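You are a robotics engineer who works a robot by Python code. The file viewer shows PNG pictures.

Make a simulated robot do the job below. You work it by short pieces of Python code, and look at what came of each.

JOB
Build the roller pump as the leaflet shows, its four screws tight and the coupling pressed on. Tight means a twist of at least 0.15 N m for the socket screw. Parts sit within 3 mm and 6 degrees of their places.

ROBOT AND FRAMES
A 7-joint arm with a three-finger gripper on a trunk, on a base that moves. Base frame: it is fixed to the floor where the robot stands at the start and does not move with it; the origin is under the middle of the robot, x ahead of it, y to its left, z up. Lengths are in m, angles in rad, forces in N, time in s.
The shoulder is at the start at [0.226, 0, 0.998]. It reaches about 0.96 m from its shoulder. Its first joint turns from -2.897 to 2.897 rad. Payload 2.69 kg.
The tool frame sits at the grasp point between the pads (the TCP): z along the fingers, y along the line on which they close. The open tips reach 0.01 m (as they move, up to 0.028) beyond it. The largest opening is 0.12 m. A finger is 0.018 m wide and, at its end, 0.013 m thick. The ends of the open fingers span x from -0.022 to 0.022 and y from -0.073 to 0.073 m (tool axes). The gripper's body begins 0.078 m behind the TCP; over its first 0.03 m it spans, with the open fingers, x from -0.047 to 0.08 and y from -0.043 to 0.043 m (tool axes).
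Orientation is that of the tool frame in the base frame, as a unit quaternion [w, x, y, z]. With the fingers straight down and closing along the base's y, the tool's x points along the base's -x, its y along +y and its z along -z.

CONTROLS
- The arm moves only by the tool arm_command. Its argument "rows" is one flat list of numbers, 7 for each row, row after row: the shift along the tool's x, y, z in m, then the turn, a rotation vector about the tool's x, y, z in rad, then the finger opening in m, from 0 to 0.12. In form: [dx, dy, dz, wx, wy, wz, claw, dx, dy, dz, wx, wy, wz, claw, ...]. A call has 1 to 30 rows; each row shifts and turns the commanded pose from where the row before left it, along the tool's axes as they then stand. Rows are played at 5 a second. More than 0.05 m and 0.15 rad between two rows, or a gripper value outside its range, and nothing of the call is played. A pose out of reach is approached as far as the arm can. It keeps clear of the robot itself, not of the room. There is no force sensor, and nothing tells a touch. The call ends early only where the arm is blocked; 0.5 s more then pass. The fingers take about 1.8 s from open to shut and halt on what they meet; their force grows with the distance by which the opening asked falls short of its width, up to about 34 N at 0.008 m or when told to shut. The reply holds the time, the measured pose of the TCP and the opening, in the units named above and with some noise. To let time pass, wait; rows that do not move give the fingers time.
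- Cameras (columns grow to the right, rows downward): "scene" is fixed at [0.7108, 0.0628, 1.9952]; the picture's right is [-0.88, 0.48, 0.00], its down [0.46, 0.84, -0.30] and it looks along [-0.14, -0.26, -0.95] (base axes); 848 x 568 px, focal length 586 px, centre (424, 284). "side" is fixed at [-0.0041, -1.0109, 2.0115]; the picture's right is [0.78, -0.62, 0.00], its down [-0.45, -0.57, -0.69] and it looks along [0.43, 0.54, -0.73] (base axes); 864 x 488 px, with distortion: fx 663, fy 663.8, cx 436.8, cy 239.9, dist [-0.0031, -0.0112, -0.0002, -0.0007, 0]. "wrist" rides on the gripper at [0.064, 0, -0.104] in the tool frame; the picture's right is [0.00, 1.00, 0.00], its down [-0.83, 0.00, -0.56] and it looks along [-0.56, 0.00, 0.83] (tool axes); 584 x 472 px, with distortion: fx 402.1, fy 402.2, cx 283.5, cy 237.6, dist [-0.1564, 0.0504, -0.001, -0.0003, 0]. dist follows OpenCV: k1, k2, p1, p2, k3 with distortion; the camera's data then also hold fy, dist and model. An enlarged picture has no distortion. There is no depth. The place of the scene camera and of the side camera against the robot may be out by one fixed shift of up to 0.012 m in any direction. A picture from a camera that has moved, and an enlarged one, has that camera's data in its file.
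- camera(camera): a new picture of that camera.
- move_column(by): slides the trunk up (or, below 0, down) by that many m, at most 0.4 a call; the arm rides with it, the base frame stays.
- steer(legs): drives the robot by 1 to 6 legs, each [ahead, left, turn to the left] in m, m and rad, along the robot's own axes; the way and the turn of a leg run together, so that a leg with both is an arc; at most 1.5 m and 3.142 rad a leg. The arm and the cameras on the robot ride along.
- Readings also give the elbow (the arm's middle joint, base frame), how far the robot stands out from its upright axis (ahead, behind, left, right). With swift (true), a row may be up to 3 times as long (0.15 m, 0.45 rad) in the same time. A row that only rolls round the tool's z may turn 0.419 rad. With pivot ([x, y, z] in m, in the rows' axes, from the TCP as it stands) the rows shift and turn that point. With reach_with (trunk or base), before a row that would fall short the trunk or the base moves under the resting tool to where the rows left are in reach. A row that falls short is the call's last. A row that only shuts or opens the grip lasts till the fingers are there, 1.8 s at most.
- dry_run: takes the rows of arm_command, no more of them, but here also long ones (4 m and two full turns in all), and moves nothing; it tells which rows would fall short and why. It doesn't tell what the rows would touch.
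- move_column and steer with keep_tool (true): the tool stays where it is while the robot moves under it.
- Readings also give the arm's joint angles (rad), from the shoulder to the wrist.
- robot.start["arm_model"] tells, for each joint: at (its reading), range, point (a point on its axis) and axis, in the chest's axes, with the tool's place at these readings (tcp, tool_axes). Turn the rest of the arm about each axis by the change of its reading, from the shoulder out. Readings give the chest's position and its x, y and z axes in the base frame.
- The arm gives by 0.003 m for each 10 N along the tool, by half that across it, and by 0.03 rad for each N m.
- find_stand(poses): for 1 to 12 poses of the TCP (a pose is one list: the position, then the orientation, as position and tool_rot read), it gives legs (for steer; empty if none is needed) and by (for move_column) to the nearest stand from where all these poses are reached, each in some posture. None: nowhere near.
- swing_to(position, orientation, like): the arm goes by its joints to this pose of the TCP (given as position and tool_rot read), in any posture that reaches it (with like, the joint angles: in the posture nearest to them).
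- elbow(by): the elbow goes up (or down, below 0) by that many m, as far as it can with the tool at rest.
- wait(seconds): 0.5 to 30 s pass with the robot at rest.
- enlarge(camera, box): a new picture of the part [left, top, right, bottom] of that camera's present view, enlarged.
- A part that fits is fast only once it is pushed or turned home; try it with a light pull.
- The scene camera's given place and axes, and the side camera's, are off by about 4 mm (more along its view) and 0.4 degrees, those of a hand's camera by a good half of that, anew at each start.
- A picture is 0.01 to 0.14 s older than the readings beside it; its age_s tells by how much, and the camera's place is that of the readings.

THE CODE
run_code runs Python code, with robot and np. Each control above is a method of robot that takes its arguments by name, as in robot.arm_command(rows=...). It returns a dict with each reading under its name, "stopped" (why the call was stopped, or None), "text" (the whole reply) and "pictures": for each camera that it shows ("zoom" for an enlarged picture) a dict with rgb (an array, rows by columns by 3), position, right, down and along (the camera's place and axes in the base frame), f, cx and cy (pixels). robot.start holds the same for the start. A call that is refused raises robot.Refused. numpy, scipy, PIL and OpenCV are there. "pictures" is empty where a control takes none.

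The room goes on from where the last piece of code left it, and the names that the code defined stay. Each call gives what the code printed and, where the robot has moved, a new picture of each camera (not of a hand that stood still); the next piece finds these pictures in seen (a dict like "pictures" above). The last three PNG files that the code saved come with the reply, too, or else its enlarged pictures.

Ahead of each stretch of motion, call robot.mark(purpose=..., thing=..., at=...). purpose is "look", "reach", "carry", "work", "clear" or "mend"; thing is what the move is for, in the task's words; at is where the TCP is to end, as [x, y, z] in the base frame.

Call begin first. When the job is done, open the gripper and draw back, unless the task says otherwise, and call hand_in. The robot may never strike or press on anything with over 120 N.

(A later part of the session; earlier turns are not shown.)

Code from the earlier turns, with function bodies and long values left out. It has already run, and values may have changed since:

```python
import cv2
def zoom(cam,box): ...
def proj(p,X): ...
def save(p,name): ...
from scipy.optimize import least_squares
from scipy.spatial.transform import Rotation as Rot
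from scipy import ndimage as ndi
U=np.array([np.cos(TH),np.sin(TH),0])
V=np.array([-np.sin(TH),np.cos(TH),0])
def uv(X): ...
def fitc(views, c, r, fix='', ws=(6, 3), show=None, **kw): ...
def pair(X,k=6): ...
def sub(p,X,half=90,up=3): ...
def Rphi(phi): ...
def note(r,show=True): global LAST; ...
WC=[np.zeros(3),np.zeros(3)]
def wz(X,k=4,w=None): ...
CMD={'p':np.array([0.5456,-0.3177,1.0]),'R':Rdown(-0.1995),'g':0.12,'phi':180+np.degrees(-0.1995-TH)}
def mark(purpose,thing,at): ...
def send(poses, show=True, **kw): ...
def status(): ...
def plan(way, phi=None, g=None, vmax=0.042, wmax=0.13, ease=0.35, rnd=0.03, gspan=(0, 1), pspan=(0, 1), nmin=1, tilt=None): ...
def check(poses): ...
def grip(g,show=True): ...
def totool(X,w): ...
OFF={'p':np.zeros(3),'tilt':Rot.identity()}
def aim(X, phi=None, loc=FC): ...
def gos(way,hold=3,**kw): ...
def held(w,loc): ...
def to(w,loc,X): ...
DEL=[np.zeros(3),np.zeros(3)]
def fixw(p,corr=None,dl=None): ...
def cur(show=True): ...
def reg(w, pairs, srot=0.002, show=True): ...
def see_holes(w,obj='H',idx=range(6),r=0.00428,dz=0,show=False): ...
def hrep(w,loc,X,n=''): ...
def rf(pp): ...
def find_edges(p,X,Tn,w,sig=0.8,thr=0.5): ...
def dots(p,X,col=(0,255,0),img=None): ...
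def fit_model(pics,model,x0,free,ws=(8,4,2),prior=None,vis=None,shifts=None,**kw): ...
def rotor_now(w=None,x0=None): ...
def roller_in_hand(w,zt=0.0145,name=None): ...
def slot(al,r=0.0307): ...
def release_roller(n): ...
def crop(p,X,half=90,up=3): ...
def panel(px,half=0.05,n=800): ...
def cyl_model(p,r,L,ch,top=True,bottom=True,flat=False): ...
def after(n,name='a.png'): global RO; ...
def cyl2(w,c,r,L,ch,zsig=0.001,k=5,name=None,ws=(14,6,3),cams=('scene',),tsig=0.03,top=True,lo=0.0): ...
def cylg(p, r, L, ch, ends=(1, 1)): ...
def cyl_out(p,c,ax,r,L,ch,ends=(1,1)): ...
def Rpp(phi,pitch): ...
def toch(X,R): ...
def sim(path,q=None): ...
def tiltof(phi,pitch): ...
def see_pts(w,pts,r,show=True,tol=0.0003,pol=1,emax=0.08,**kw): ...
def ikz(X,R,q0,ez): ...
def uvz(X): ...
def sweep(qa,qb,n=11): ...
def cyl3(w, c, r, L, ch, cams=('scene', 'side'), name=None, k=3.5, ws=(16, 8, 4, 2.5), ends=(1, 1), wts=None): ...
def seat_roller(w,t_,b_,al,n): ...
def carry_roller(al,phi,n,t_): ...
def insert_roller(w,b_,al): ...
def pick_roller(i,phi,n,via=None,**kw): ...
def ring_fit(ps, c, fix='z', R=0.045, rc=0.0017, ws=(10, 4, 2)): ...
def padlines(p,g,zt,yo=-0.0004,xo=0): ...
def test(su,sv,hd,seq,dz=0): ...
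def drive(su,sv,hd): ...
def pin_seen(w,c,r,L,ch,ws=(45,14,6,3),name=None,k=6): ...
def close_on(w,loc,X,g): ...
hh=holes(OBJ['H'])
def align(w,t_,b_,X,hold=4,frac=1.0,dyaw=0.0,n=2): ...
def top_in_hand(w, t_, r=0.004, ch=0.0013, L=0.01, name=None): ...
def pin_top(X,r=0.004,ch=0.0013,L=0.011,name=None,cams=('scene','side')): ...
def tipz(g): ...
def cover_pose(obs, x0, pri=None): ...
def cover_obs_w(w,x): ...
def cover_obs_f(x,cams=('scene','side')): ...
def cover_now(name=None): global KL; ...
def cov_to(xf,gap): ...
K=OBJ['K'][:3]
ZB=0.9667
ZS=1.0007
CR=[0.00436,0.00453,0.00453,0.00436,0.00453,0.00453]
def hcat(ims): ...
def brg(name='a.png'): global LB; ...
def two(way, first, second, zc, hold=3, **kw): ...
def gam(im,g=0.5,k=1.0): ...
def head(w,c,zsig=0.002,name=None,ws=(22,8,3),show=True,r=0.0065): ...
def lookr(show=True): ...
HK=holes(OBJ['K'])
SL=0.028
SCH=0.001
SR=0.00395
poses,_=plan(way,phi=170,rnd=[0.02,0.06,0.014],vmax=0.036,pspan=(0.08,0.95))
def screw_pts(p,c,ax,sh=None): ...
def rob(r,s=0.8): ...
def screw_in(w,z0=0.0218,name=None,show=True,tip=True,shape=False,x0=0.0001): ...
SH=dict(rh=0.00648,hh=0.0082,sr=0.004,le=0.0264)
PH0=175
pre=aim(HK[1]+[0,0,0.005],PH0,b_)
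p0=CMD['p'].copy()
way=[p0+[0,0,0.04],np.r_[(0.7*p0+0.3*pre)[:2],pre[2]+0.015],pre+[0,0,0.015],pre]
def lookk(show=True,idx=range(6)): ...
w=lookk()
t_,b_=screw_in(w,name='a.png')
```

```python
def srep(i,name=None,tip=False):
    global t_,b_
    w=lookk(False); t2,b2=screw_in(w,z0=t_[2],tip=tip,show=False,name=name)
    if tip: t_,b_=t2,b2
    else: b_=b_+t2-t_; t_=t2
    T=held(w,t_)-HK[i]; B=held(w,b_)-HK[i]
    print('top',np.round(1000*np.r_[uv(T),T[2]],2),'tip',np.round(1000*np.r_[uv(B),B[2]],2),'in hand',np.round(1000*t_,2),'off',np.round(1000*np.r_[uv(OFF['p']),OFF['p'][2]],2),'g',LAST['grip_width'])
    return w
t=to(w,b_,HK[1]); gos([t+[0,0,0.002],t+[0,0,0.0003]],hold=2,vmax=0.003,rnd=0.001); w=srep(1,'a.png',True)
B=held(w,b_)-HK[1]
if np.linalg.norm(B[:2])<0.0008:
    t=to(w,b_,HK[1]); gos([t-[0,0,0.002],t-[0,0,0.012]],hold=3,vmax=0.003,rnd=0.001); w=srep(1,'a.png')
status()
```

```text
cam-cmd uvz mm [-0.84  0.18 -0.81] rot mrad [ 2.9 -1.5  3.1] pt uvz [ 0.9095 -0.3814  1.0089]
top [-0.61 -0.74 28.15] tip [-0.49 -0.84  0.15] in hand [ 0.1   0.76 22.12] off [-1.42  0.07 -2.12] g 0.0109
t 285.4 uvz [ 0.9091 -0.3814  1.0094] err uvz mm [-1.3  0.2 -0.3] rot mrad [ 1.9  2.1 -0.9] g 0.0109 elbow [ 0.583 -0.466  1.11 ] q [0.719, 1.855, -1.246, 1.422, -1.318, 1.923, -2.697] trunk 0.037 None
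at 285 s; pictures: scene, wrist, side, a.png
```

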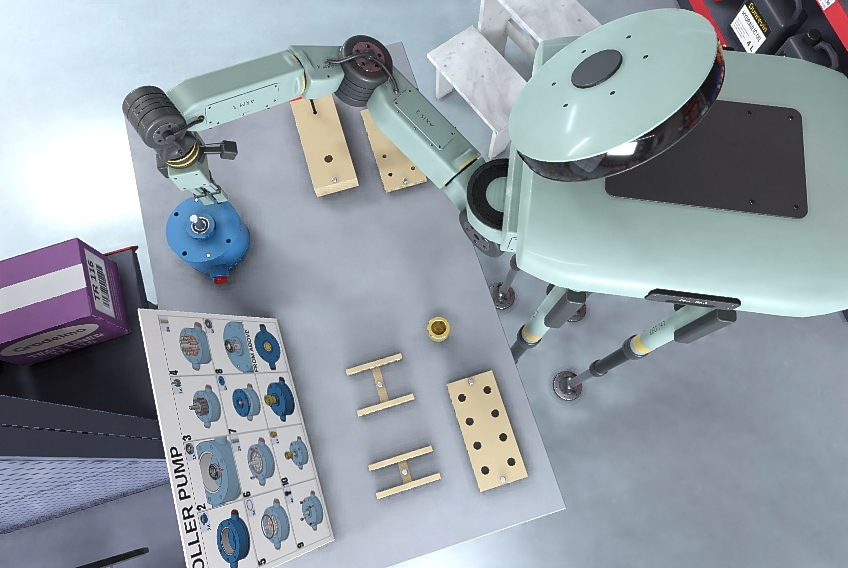

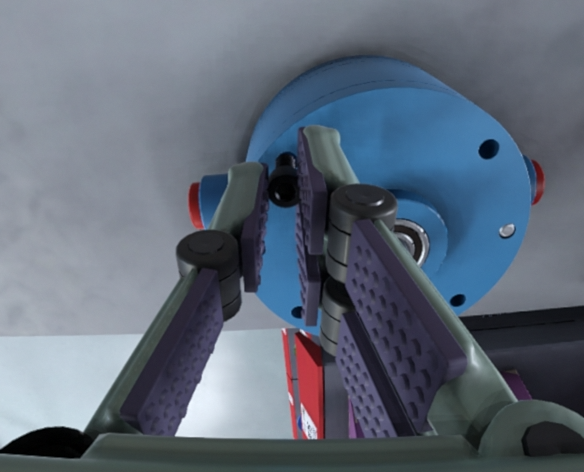

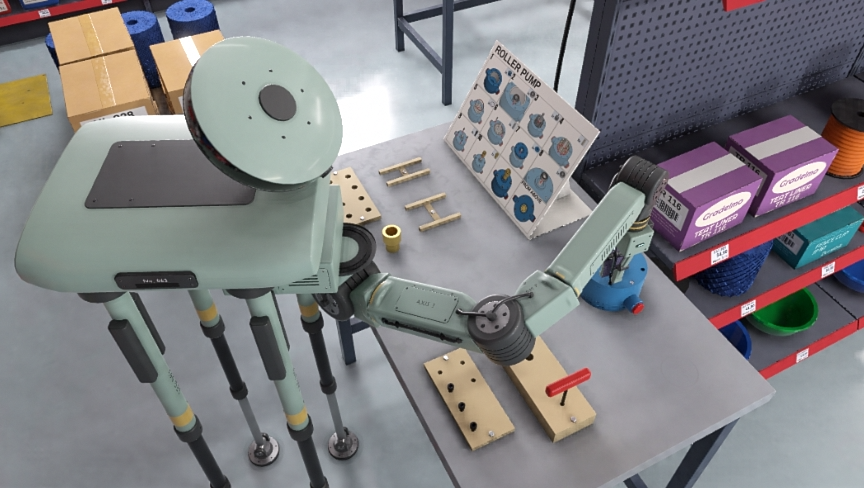

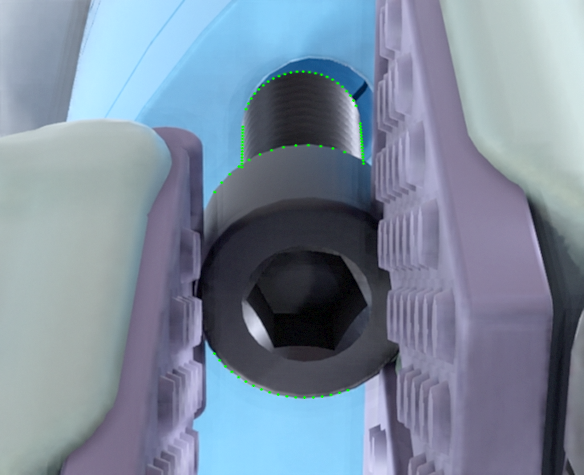

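```python
t=to(w,b_,HK[1]); t[:2]=CMD['p'][:2]+0.65*(t-CMD['p'])[:2]
gos([t-[0,0,0.0003],t-[0,0,0.004]],hold=1,vmax=0.002,rnd=0.0005); w=srep(1)
t=to(w,b_,HK[1]); t[:2]=CMD['p'][:2]+0.5*(t-CMD['p'])[:2]
if held(w,b_)[2]-HK[1][2]<-0.003 and abs(t_[2]-0.0221)<0.0005:
    gos([t-[0,0,0.0125]],hold=2,vmax=0.003); w=srep(1,'a.png')
status()
```

```text
cam-cmd uvz mm [ 0.93 -0.98 -1.4 ] rot mrad [ 5.  -2.5  1.4] pt uvz [ 0.9116 -0.3821  1.0041]
top [ 0.52 -0.34 23.86] tip [ 0.67 -0.38 -4.14] in hand [ 0.1   0.79 22.01] off [-0.64 -0.15 -2.37] g 0.0109
cam-cmd uvz mm [ 0.05  0.31 -0.78] rot mrad [ 3.6 -1.8  1.7] pt uvz [ 0.9104 -0.3806  0.9964]
top [-0.15 -0.15 15.68] tip [ -0.04  -0.26 -12.32] in hand [ 0.1   0.79 22.04] off [-0.93 -0.1  -2.16] g 0.0109
t 288.0 uvz [ 0.9096 -0.3806  0.9974] err uvz mm [-0.7  0.3  0.2] rot mrad [ 1.9  2.1 -0.9] g 0.0109 elbow [ 0.582 -0.469  1.104] q [0.726, 1.836, -1.257, 1.445, -1.328, 1.906, -2.688] trunk 0.037 None
at 288 s; pictures: scene, wrist, side, a.png
```

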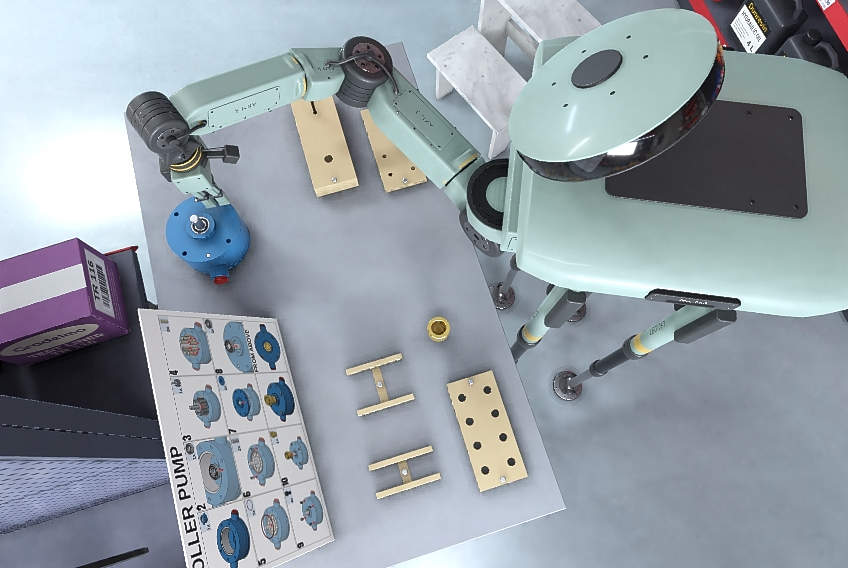

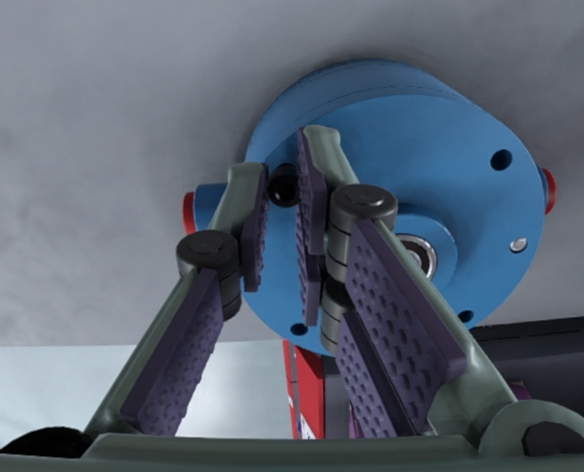

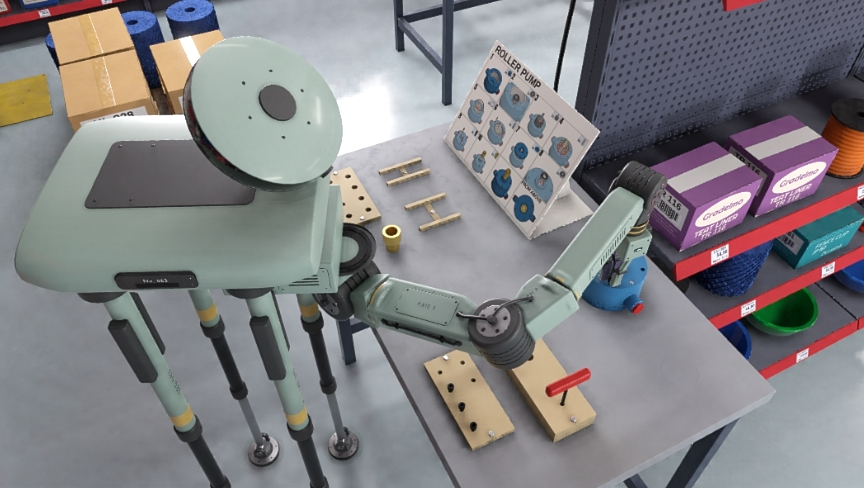

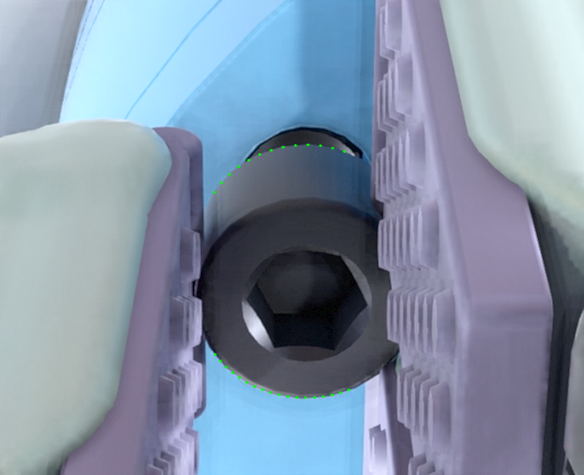

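```python
for k in range(3):
    z0=held(w,t_)[2]
    send([(CMD['p']-[0,0,0.002],CMD['R'],CMD['g'])]*2,False); w=srep(1,'a.png')
    if z0-held(w,t_)[2]<0.0013: break
status()
```

```text
top [ 0.05 -0.09 13.7 ] tip [  0.17  -0.21 -14.3 ] in hand [ 0.1   0.78 22.01] off [-0.75 -0.03 -2.17] g 0.0109
top [ 0.37 -0.07 11.98] tip [  0.45  -0.16 -16.02] in hand [ 0.1   0.77 22.22] off [-0.4  -0.01 -1.68] g 0.0109
top [ 0.35 -0.06 11.96] tip [  0.49  -0.17 -16.04] in hand [ 0.1   0.76 22.21] off [-0.46  0.02  0.29] g 0.0109
t 289.6 uvz [ 0.9096 -0.3811  0.9928] err uvz mm [-0.7 -0.2  1.6] rot mrad [ 2.   0.1 -0.9] g 0.0109 elbow [ 0.58  -0.467  1.109] q [0.733, 1.855, -1.285, 1.449, -1.307, 1.878, -2.693] trunk 0.037 None
at 290 s; pictures: scene, wrist, side, a.png
```

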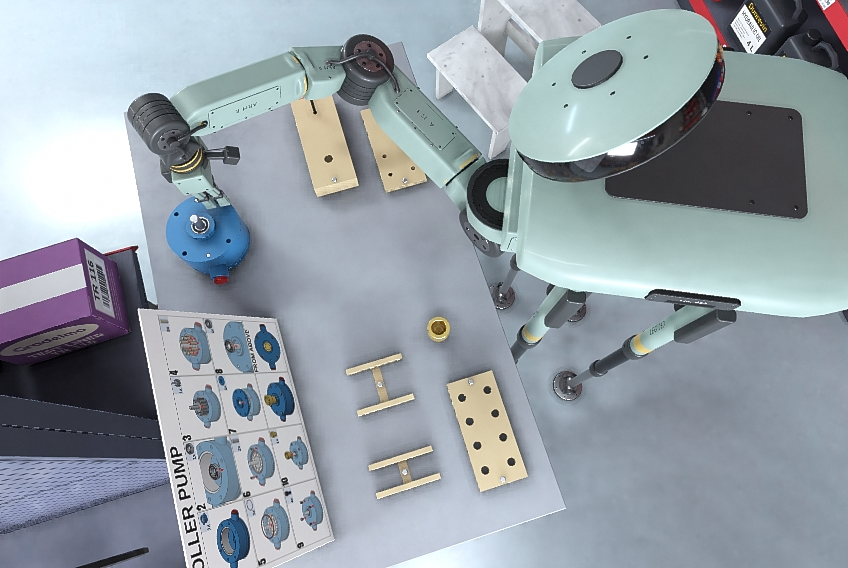

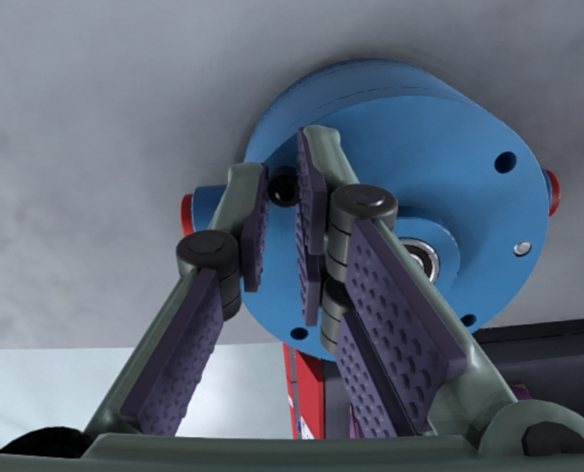

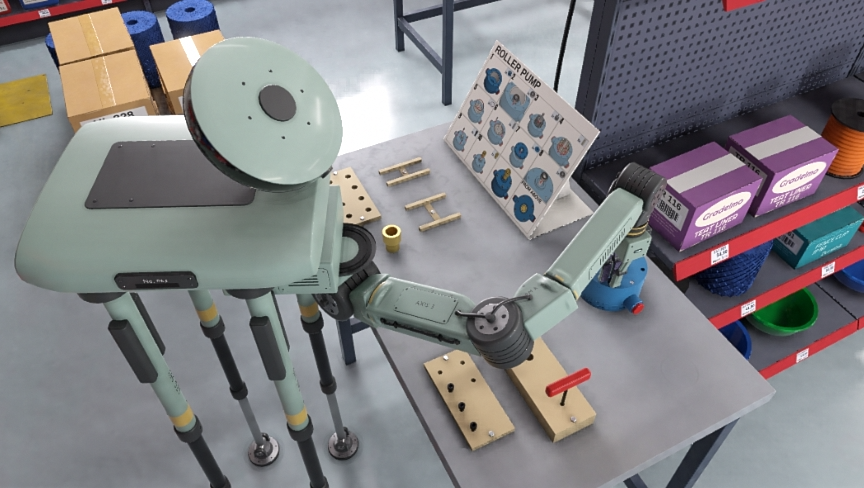

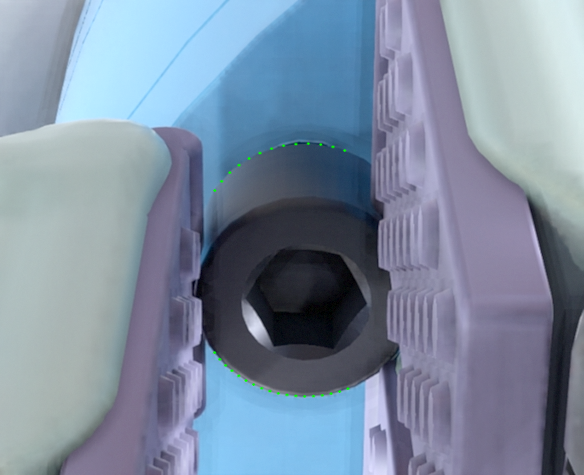

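```python
EC=np.array([0.0,0.0011,0.0])
def hexang(z,top,dep=0.0005,r=(0.0032,0.0036),show=None):
    # direction (table frame, degrees mod 60) of a flat's normal
    a=np.radians(np.arange(0,360,2.)); img=cv2.GaussianBlur(z['rgb'].astype(np.float32).mean(2),(0,0),1.2); vals=0
    for rr in np.linspace(*r,5):
        q=proj(z,top-[0,0,dep]+rr*(np.cos(a)[:,None]*U+np.sin(a)[:,None]*V)); vals=vals+ndi.map_coordinates(img,[q[:,1],q[:,0]],order=1)/5
    v=np.log(vals+4); v=v-ndi.uniform_filter1d(v,30,mode='wrap'); c=np.sum(v*np.exp(6j*a)); hexang.q=abs(c)/np.sum(np.abs(v))
    return np.degrees(np.angle(c))/6%60
def turn(ph1,dz=0,step=0.14,hold=2,g=None,ec=EC,**kw):
    ph0=CMD['phi']; A=CMD['p']+CMD['R'].apply(ec); n=int(np.ceil(abs(np.radians(ph1-ph0))/step)); R0=CMD['R']; g=CMD['g'] if g is None else g; poses=[]
    for s in np.linspace(0,1,n+1)[1:]:
        R=Rot.from_euler('z',np.radians(ph1-ph0)*s)*R0; poses.append((A+[0,0,dz*s]-R.apply(ec),R,g))
    send(poses+[poses[-1]]*hold,False,**kw); CMD['phi']=ph1
def yaw(w): x=w['Rt'][:,0]; return np.degrees(np.arctan2(x@V,x@U))
def state(i,name=None):
    w=srep(i,name); z=wz(held(w,t_),6,w); h=hexang(z,held(w,t_)); y=yaw(w)
    print('   phi',round(CMD['phi'],1),'yaw err mrad',round(np.radians((y-CMD['phi']+180)%360-180)*1000,1),'hex',round(h,1),'hex-hand',round((h-y)%60,1),'q',round(hexang.q,2),'j7',LAST['joint angles'][6])
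    return w
w=state(1)
mark('work','screw 1',CMD['p']-[0,0,0.002])
turn(85); w=state(1); turn(0); w=state(1,'a.png'); status()
```

```text
top [ 0.35 -0.07 11.97] tip [  0.49  -0.18 -16.03] in hand [ 0.1   0.76 22.21] off [-0.46  0.    0.3 ] g 0.0109
   phi 175 yaw err mrad 4.0 hex 52.9 hex-hand 57.6 q 0.66 j7 -2.693
top [-0.73  0.04 12.56] tip [ -0.87  -0.16 -15.44] in hand [ 0.1   0.78 22.12] off [-1.34 -0.18  0.8 ] g 0.0109
   phi 85 yaw err mrad 8.0 hex 23.8 hex-hand 58.4 q 0.67 j7 -1.164
top [-0.66 -0.01 11.44] tip [ -0.67   0.21 -16.56] in hand [ 0.1   0.8  22.18] off [-1.72 -0.55 -0.25] g 0.0109
   phi 0 yaw err mrad 6.4 hex 2.2 hex-hand 1.8 q 0.66 j7 0.321
t 295.2 uvz [ 0.9103 -0.3776  0.9927] err uvz mm [-0.2  1.1  1.5] rot mrad [ 0.6 -6.   0.4] g 0.0109 elbow [ 0.564 -0.459  1.154] q [0.766, 1.99, -1.429, 1.461, -1.164, 1.74, 0.321] trunk 0.037 None
at 295 s; pictures: scene, wrist, side, a.png
```

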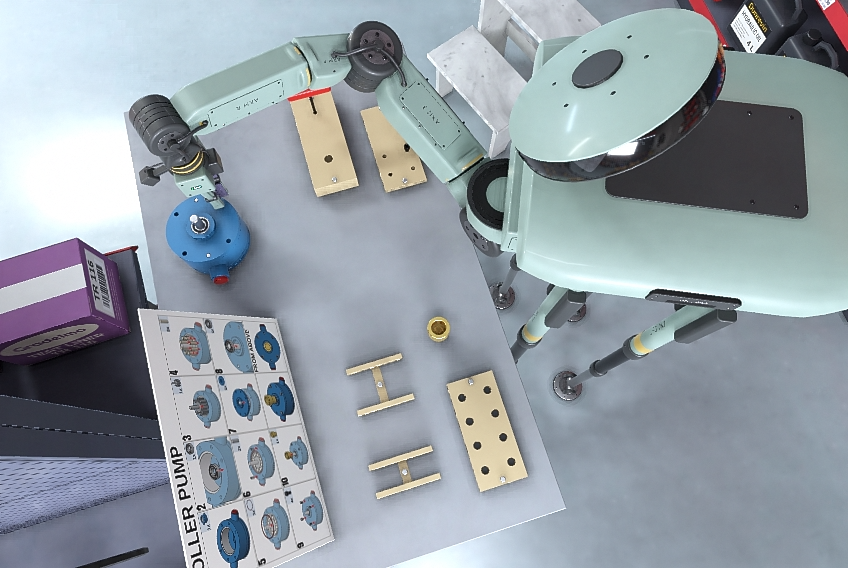

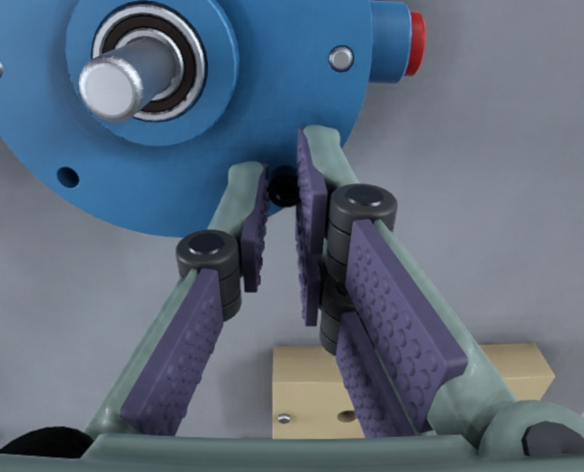

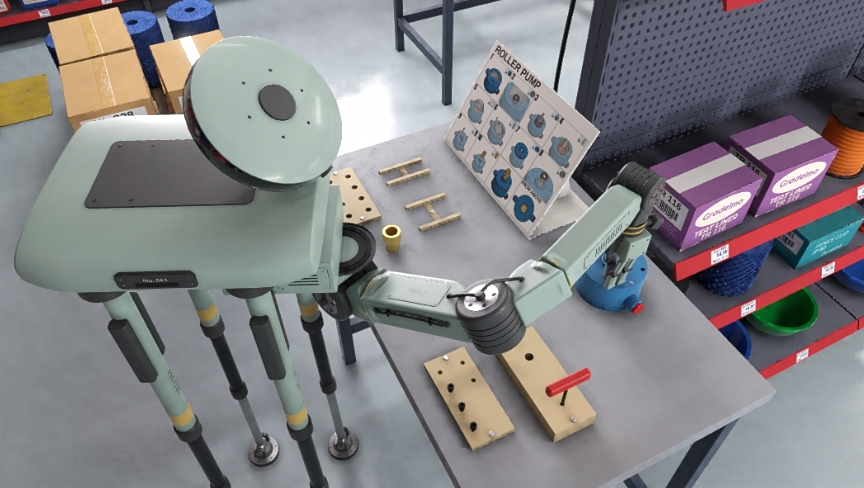

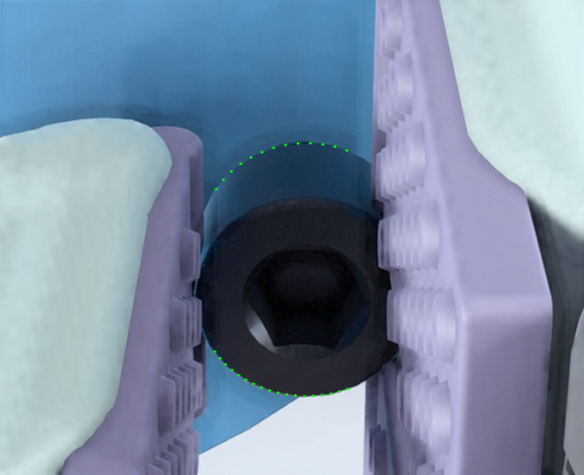

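```python
ps=pair(K+[0,0,0.005]); xr=fitc(list(ps),K,0.080,fix='xyz',ws=(12,4,2)); print('rim',xr[3],fitc.err)
def fmask(g):
    # finger boxes in the tool frame, drawn into a picture
    h=max(g,LAST['grip_width'])/2; out=[]
    for (x0,x1,sg) in ((-0.012,0.012,-1),(0.002,0.025,1),(-0.025,-0.002,1)):
        for (z0,z1,t) in ((-0.012,0.030,0.017),(-0.075,-0.012,0.028)):
            out.append(np.array([[x,sg*y,z] for x in (x0-(0.002 if t>0.02 else 0),x1+(0.002 if t>0.02 else 0)) for y in (h-0.002,h+t) for z in (z0,z1)]))
    return out
def visible(w,X):
    m=np.zeros((472,584),np.uint8)
    for b in fmask(LAST['grip_width']):
        q=proj(w,w['pt']+b@w['Rt'].T); cv2.fillConvexPoly(m,cv2.convexHull(np.clip(q,-2000,2000).astype(np.int32)),1)
    m[428:]=1; q=proj(w,X); ins=(q[:,0]>4)&(q[:,0]<580)&(q[:,1]>4)&(q[:,1]<468)&((X-w['position'])@w['along']>0.02)
    qi=np.clip(np.round(q).astype(int),0,[583,471]); return ins&(m[qi[:,1],qi[:,0]]==0)
FREE={1,2,4,5}
def circles():
    cs=[(K,xr[3],240,0,0.5),(np.r_[K[:2]-0.0002*U[:2]+0.0001*V[:2],ZB+0.0007],0.01479,50,1,0.5),(np.r_[K[:2],ZB-0.0002],0.02695,70,0,0.4)]
    return cs+[(HK[i],CR[i],30,1,1.0) for i in range(6) if i in FREE or i in (0,3)]
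def lookm(axis=None,show=False,name=None):
    w=cur(False); tiles={}; y=np.zeros(6); cs=circles()
    def tile(q):
        key=(min(int(q[0]//146),3),min(int(q[1]//118),3))
        if key not in tiles:
            l=min(max(key[0]*146-24,0),584-194); t=min(max(key[1]*118-19,0),472-157); tiles[key]=fixw(zoom('wrist',[l,t,l+194,t+157]))
            tiles[key]['img']=cv2.GaussianBlur(tiles[key]['rgb'].astype(np.float32),(0,0),1.0)
        return key
    groups={}
    for c,r,n,pol,wt in cs:
        a=np.linspace(0,2*np.pi,n,endpoint=False); N=np.stack([np.cos(a),np.sin(a),0*a],1); X=c+r*N; ok=visible(w,X)
        d=X-w['position']; s=((K-w['position'])[:2]@d[:,:2].T)/np.sum(d[:,:2]**2,1); s=np.clip(s,0,1); Pn=w['position']+s[:,None]*d
        ok&=~((np.linalg.norm(Pn[:,:2]-K[:2],axis=1)<0.0105)&(Pn[:,2]<ZS+0.008)&(s<1))
        for X1,N1,q in zip(X[ok],N[ok],proj(w,X[ok]) if ok.any() else []): groups.setdefault(tile(q),[]).append((*X1,*N1,pol,wt))
    groups={k:np.array(v) for k,v in groups.items()}
    for win in (14,6,3):
        E=[]
        for k,G in groups.items():
            z=fixw(tiles[k],WC,(y[:3],y[3:])); q=proj(z,G[:,:3]); T=np.cross([0,0,1],G[:,3:6]); t=proj(z,G[:,:3]+1e-4*T)-q; nr=np.stack([t[:,1],-t[:,0]],1); nr/=np.linalg.norm(nr,axis=1)[:,None]
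            nr*=np.sign(np.sum(nr*(proj(z,G[:,:3]+1e-4*G[:,3:6])-q),1))[:,None]; s=np.arange(-win,win+0.01,0.25); pts=q[:,None]+s[None,:,None]*nr[:,None]
            val=np.stack([ndi.map_coordinates(tiles[k]['img'][...,j],[pts[...,1],pts[...,0]],order=1,mode='nearest') for j in range(3)],-1); g=ndi.gaussian_filter1d(val,2,axis=1,order=1)
            m=np.where(G[:,6:7]==0,np.linalg.norm(g,axis=2),g.mean(2)); i=m.argmax(1); ok=(i>1)&(i<len(s)-2)&(m.max(1)>0.25)
            E.append((k,G[ok],(q+s[i][:,None]*nr)[ok],nr[ok]))
        def res(y):
            r=[]
            for k,G,e,nr in E:
                if len(G): r.append(G[:,7]*rob(np.sum((proj(fixw(tiles[k],WC,(y[:3],y[3:])),G[:,:3])-e)*nr,1),0.7 if win<10 else 2)/0.5)
            ex=[]
            if axis is not None: ww=fixw(w,WC,(y[:3],y[3:])); ex=(held(ww,axis[0])-axis[1])[:2]/0.00015
            return np.r_[np.concatenate(r),y[:3]/0.002,y[3:]/0.002,ex]
        s_=least_squares(res,y,x_scale=1e-3); y=s_.x
    DEL[:]=[y[:3],y[3:]]; w=fixw(w); OFF['p']=w['pt']-CMD['p']; J=s_.jac; sd=np.sqrt(np.diag(np.linalg.inv(J.T@J))); lookm.sd=sd
    if show: print('n',sum(len(e[1]) for e in E),'med',round(float(np.median(np.abs(s_.fun))),2),'dt',np.round(1000*y[:3],2),'dw',np.round(1000*y[3:],1),'sd',np.round(1000*sd,2))
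    if name: save(cv2.resize(dots(w,np.concatenate([e[1][:,:3] for e in E])),None,fx=2,fy=2),name)
    return w
FREE={2,4,5}
for k in range(3):
    w=lookm(show=True,name='a.png'); T=held(w,t_)-HK[1]; print(np.round(1000*np.r_[uv(T),T[2]],2),round(yaw(w),2))
w=lookm(axis=(t_,hh[1]),show=True); T=held(w,t_)-HK[1]; print(np.round(1000*np.r_[uv(T),T[2]],2),round(yaw(w),2))
```

```text
rim 0.07969088993044615 0.2815476980872478
n 156 med 0.74 dt [ 0.07 -1.1  -1.33] dw [-1.2  1.6  1.5] sd [0.04 0.04 0.09 1.   0.95 0.27]
[-0.68 -0.   11.52] 0.39
n 156 med 0.75 dt [ 0.08 -1.1  -1.32] dw [-1.2  1.8  1.4] sd [0.04 0.04 0.09 1.02 0.95 0.27]
[-0.67 -0.   11.52] 0.38
n 156 med 0.7 dt [ 0.08 -1.12 -1.34] dw [-0.8  1.8  1.3] sd [0.04 0.04 0.09 1.02 0.95 0.28]
[-0.68 -0.01 11.5 ] 0.38
n 157 med 0.72 dt [ 0.09 -1.11 -1.31] dw [-1.2  1.9  1.5] sd [0.04 0.04 0.09 1.02 0.95 0.27]
[-0.66 -0.01 11.54] 0.39
at 295 s; pictures: a.png
```

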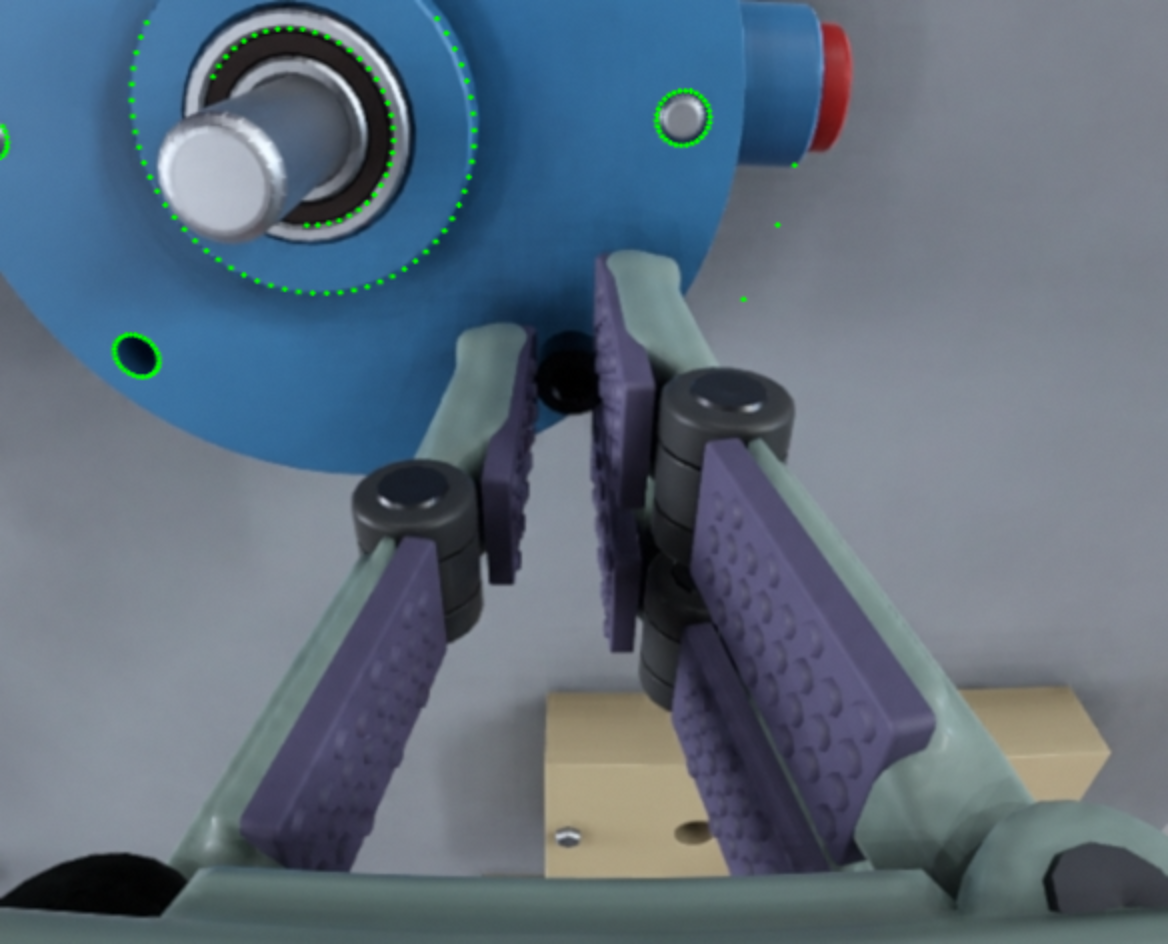

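```python
xr=fitc(list(ps),K,0.072,fix='xyz',ws=(10,4,2)); print('rim',xr[3],fitc.err)
X0=0.0006
def state(i,name=None,z0=None):
    global t_,b_
    w=lookm(); t2,b2=screw_in(w,z0=z0 or t_[2],tip=False,show=False,name=name,x0=X0); b_=b_+t2-t_; t_=t2
    T=held(w,t_)-HK[i]; z=wz(held(w,t_),6,w); h=hexang(z,held(w,t_)); y=yaw(w)
    print('phi',round(CMD['phi'],1),'top',np.round(1000*np.r_[uv(T),T[2]],2),'in hand',np.round(1000*t_,2),'off',np.round(1000*np.r_[uv(OFF['p']),OFF['p'][2]],2),'yawerr',round(np.radians((y-CMD['phi']+180)%360-180)*1000,1),'hex',round(h,1),'hex-hand',round((h-y)%60,1),'g',LAST['grip_width'],'j7',LAST['joint angles'][6],'sd',np.round(1000*lookm.sd[[2,5]],2))
    return w
w=state(1,z0=0.0213)
turn(-70); w=state(1); turn(-142); w=state(1,'a.png'); status()
```

```text
rim 0.06979214777518372 0.1635611193645109
phi 0 top [-0.22  0.04 11.95] in hand [ 0.6   0.77 21.54] off [-1.75 -0.53 -0.39] yawerr 6.5 hex 2.3 hex-hand 1.9 g 0.0109 j7 0.321 sd [0.07 0.27]
phi -70 top [-0.43 -0.05 11.46] in hand [ 0.6   1.06 21.63] off [-1.68  0.13 -0.77] yawerr 6.3 hex 44.9 hex-hand 54.6 g 0.0109 j7 1.527 sd [0.08 0.28]
phi -142 top [ 0.11  0.05 10.98] in hand [ 0.6   0.75 21.53] off [-0.77  0.41 -1.37] yawerr 2.3 hex 38.7 hex-hand 0.5 g 0.0109 j7 2.775 sd [0.22 2.  ]
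t 299.8 uvz [ 0.9114 -0.3812  0.9919] err uvz mm [ 0.3 -0.5  0.7] rot mrad [ 2.4 -9.9 -2.6] g 0.0109 elbow [ 0.555 -0.455  1.166] q [0.778, 2.039, -1.482, 1.459, -1.11, 1.689, 2.775] trunk 0.037 None
at 300 s; pictures: scene, wrist, side, a.png
```

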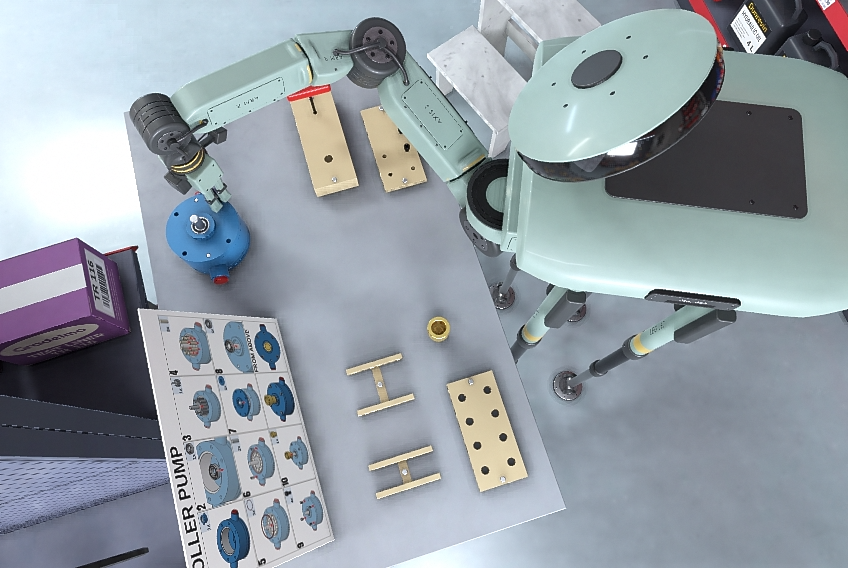

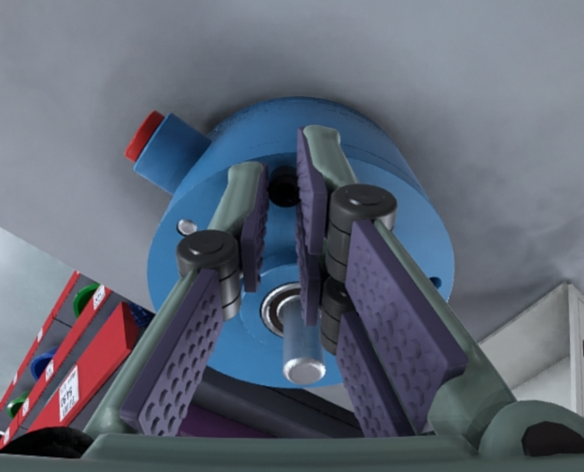

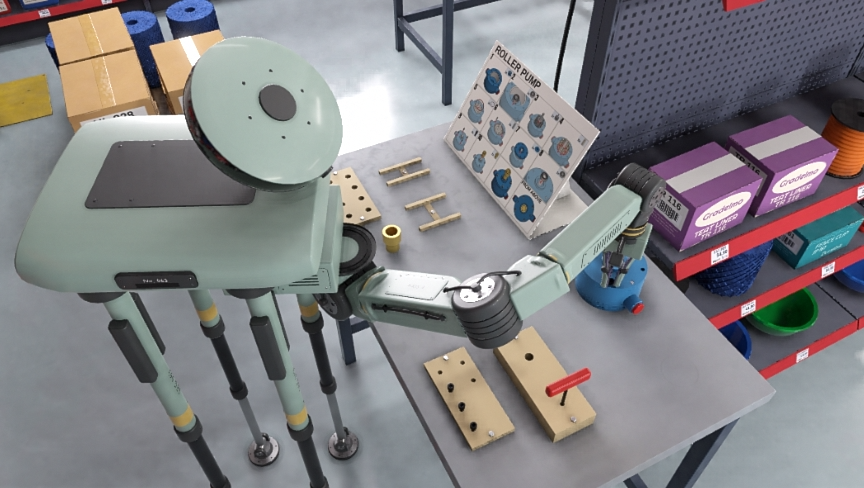

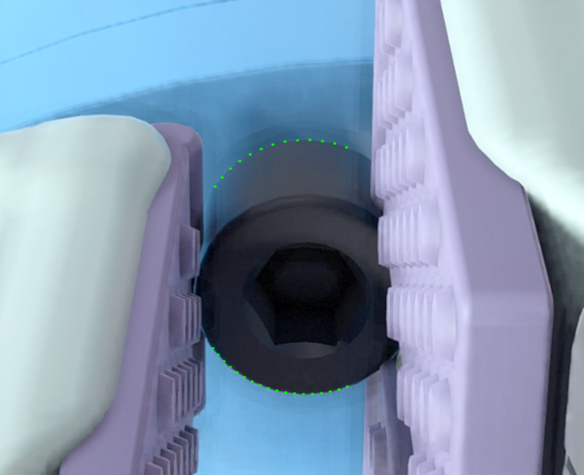

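```python
def rewind(ph1,dz=0,g=0.020,hold=2):
    ph0=CMD['phi']; A=CMD['p']+CMD['R'].apply(EC); R0=CMD['R']; tot=np.radians(ph1-ph0); sg=np.sign(tot); Rz=lambda a: Rot.from_euler('z',a)*R0
    grip(g,False); R1=Rz(tot); pe=A+[0,0,dz]-R1.apply(EC); pm=(CMD['p']+pe)/2
    mid=tot-sg*0.28; n=int(np.ceil(abs(mid)/0.40)); poses=[(pm,Rz(sg*0.14),g)]+[(pm,Rz(sg*0.14+mid*s),g) for s in np.linspace(0,1,n+1)[1:]]+[(pe,R1,g)]*(1+hold)
    send(poses,False); CMD['phi']=ph1
def free_head(w,i,zg,name=None):
    # height of a screw that stands in hole i
    c=np.r_[hh[i][:2],K[2]+zg]; z=wz(c-[0,0,0.003],6,w); z=dict(z); z['rgb']=gam(z['rgb'],0.7,1.2); x=c.copy(); up=np.array([0,0,1.])
    for w_ in (20,8,3):
        X,Tn,kd=screw_pts(z,x,up); e,n,ok=find_edges(z,X,Tn,w_,sig=1.3,thr=0.25); ok&=kd<2
        x=least_squares(lambda y:np.r_[rob(np.sum((proj(z,screw_pts(z,y,up)[0])-e)*n,1)[ok]),(y[:2]-c[:2])/0.00003],x,x_scale=1e-3).x
    h=hexang(z,x); free_head.im=dots(z,screw_pts(z,x,up)[0][ok]); free_head.h=h
    if name: save(free_head.im,name)
    print('head',np.round(1000*np.r_[uv(x-c),x[2]-K[2]],2),'in tool',np.round(1000*totool(x,w),2),'hex',round(h,1),'off',np.round(1000*np.r_[uv(OFF['p']),OFF['p'][2]],2),'yawerr',round(np.radians((yaw(w)-CMD['phi']+180)%360-180)*1000,1))
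    return x
rewind(175); w=lookm(); X=free_head(w,1,0.011,'a.png'); status()
```

```text
head [ 0.02  0.1  11.59] in tool [ 0.28  1.73 20.12] hex 38.5 off [-0.88 -0.86 -2.18] yawerr 3.6
t 304.1 uvz [ 0.9098 -0.3811  0.9915] err uvz mm [-0.5 -0.2  0.3] rot mrad [ 4.   0.2 -0.9] g 0.0194 elbow [ 0.576 -0.47   1.11 ] q [0.738, 1.852, -1.285, 1.454, -1.309, 1.876, -2.693] trunk 0.037 None
at 304 s; pictures: scene, wrist, side, a.png
```

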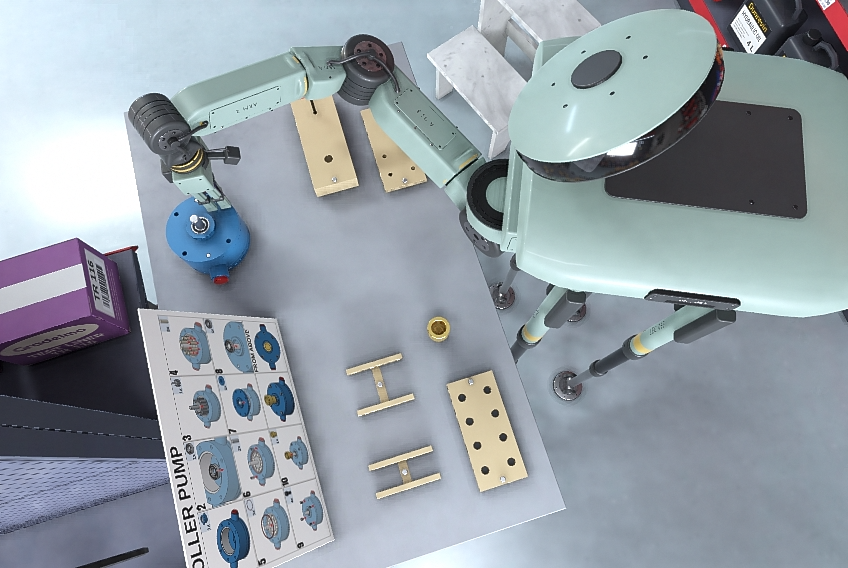

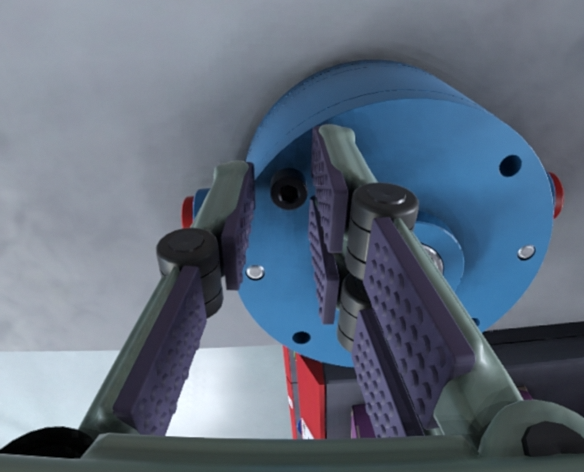

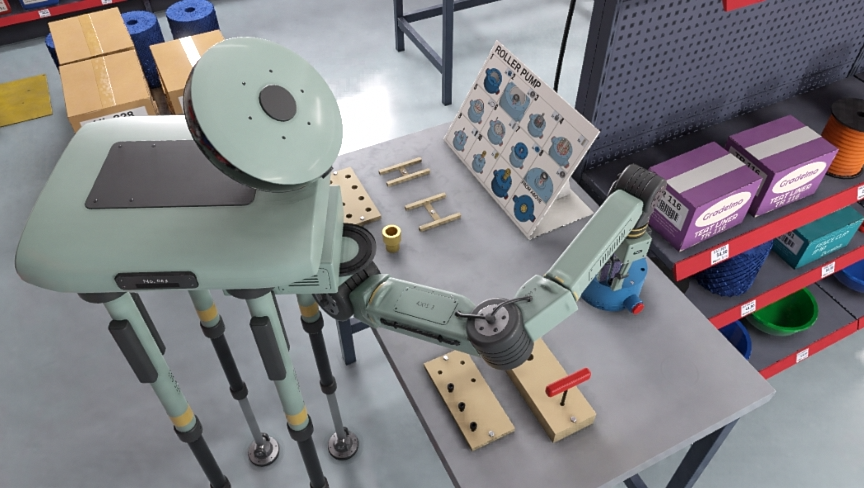

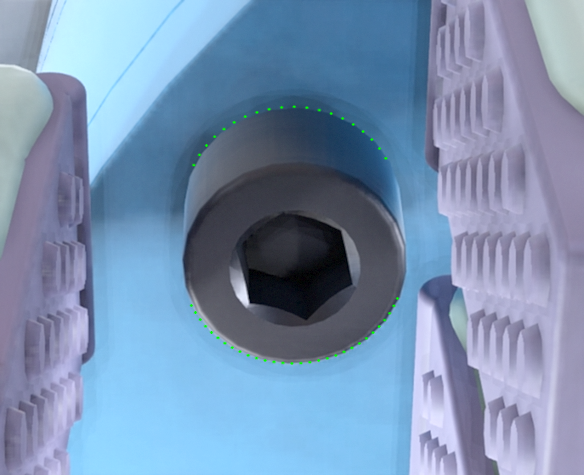

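```python
LH=np.array([0.0004,0.0008,0.0210])
def regrip(w,X,zloc=None,gain=0.7):
    l=LH.copy(); l[2]=totool(X,w)[2] if zloc is None else zloc; d=to(w,l,X)-CMD['p']; d[:2]*=gain; t=CMD['p']+d
    send([(t,CMD['R'],CMD['g']-0.0)],False) if np.linalg.norm(d)>0.0003 else None
    grip(0.003,False)
def spin(ph1,step=0.3,hold=2):
    # pure rolls about the screw's axis
    tot=np.radians(ph1-CMD['phi']); n=int(np.ceil(abs(tot)/step)); A=CMD['p']+CMD['R'].apply(EC); g=float(CMD['g'])
    r=robot.arm_command(rows=[0,0,0,0,0,float(-tot/n),g]*n+[0,0,0,0,0,0,g]*hold,pivot=[float(x) for x in EC])
    R=Rot.from_euler('z',tot)*CMD['R']; CMD.update(p=A-R.apply(EC),R=R,phi=ph1); note(r,False)
    if r['stopped'] or 'short' in r['text']: print('!!!',r['text'])
regrip(w,X); t_=np.array([X0,0.0008,0.0201]); w=state(1)
turn(167,dz=-0.0008,hold=0)
try: spin(-142)
except robot.Refused as e: print('refused',e); turn(-142,dz=-0.0003)
w=state(1,'a.png'); status()
```

```text
phi 175 top [-0.17  0.16 11.27] in hand [ 0.6   0.64 21.07] off [-0.72 -0.38 -1.55] yawerr 3.6 hex 27.7 hex-hand 32.5 g 0.0096 j7 -2.693 sd [0.11 0.66]
phi -142 top [0.04 0.08 9.78] in hand [ 0.6   0.62 21.49] off [-1.02 -0.05 -1.82] yawerr -2.5 hex 7.5 hex-hand 29.6 g 0.0096 j7 2.789 sd [0.23 2.  ]
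t 310.3 uvz [ 0.9103 -0.3794  0.9906] err uvz mm [-0.9  0.6  0.2] rot mrad [ 0.7 -6.3 -6.5] g 0.0096 elbow [ 0.563 -0.457  1.156] q [0.773, 2.021, -1.463, 1.459, -1.133, 1.709, 2.789] trunk 0.037 None
at 310 s; pictures: scene, wrist, side, a.png
```

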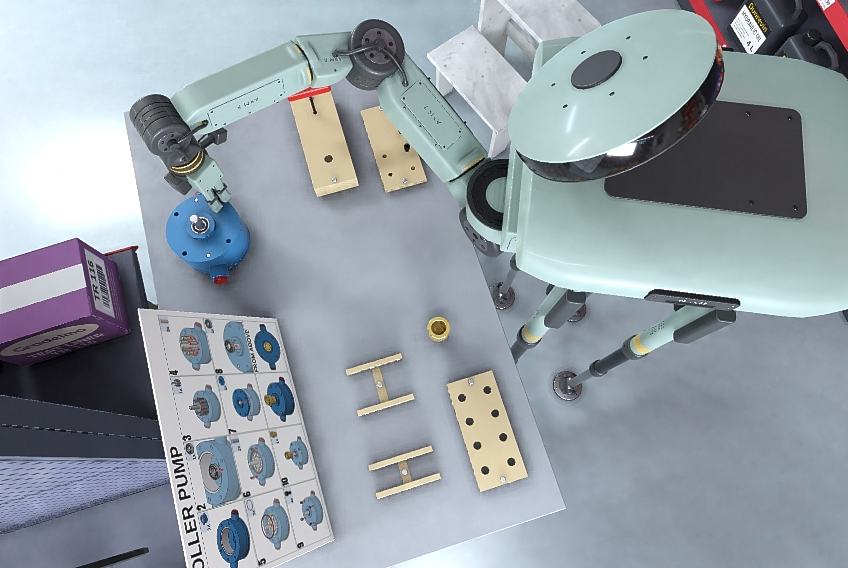

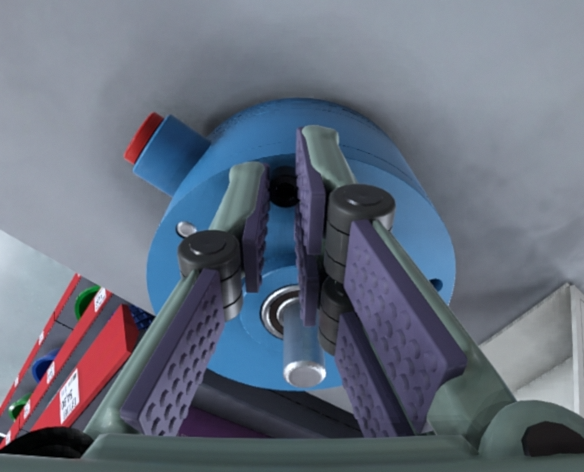

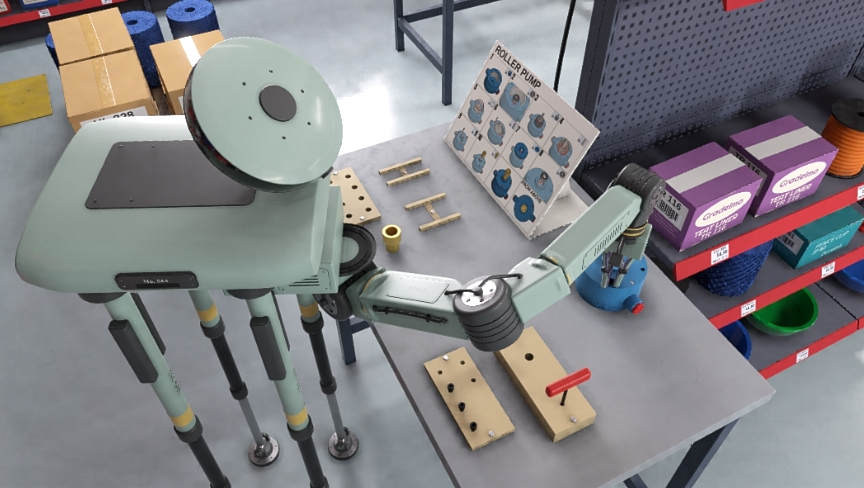

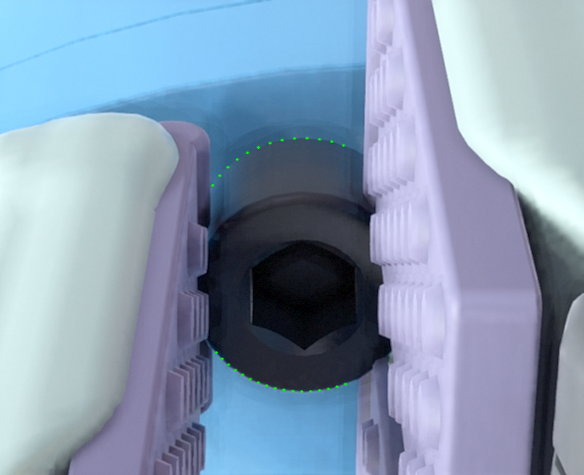

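```python
rewind(175); w=lookm(); X=free_head(w,1,0.0103,'a.png')
hz=X[2]-K[2]
regrip(w,X,zloc=0.0215); t_=np.array([X0,0.0008,0.0215]); w=state(1)
turn(167,dz=-0.0008,hold=0); spin(0); w=state(1); spin(-142); w=state(1,'a.png'); status()
```

```text
head [ 0.02  0.1  10.4 ] in tool [ 0.03  0.95 20.25] hex 8.5 off [-1.24 -0.64 -2.44] yawerr 6.8
phi 175 top [-0.72  0.13 11.23] in hand [ 0.6   0.3  20.75] off [-1.48 -0.08 -2.36] yawerr 4.6 hex 6.5 hex-hand 11.3 g 0.0116 j7 -2.691 sd [0.1  0.66]
phi 0 top [-0.26 -0.02  9.63] in hand [ 0.6   0.76 21.92] off [-2.22 -1.3  -1.99] yawerr -2.1 hex 7.0 hex-hand 7.1 g 0.0108 j7 0.321 sd [0.08 0.29]
phi -142 top [0.08 0.13 8.71] in hand [ 0.6   0.72 22.05] off [-1.06 -0.24 -2.78] yawerr 3.4 hex 44.5 hex-hand 6.4 g 0.0108 j7 2.758 sd [0.22 2.  ]
t 321.9 uvz [ 0.9109 -0.3803  0.9906] err uvz mm [-0.6 -0.4 -0.2] rot mrad [ 4.3 -4.6 -0.7] g 0.0108 elbow [ 0.555 -0.451  1.172] q [0.773, 2.072, -1.52, 1.45, -1.073, 1.67, 2.758] trunk 0.037 None
at 322 s; pictures: scene, wrist, side, a.png
```

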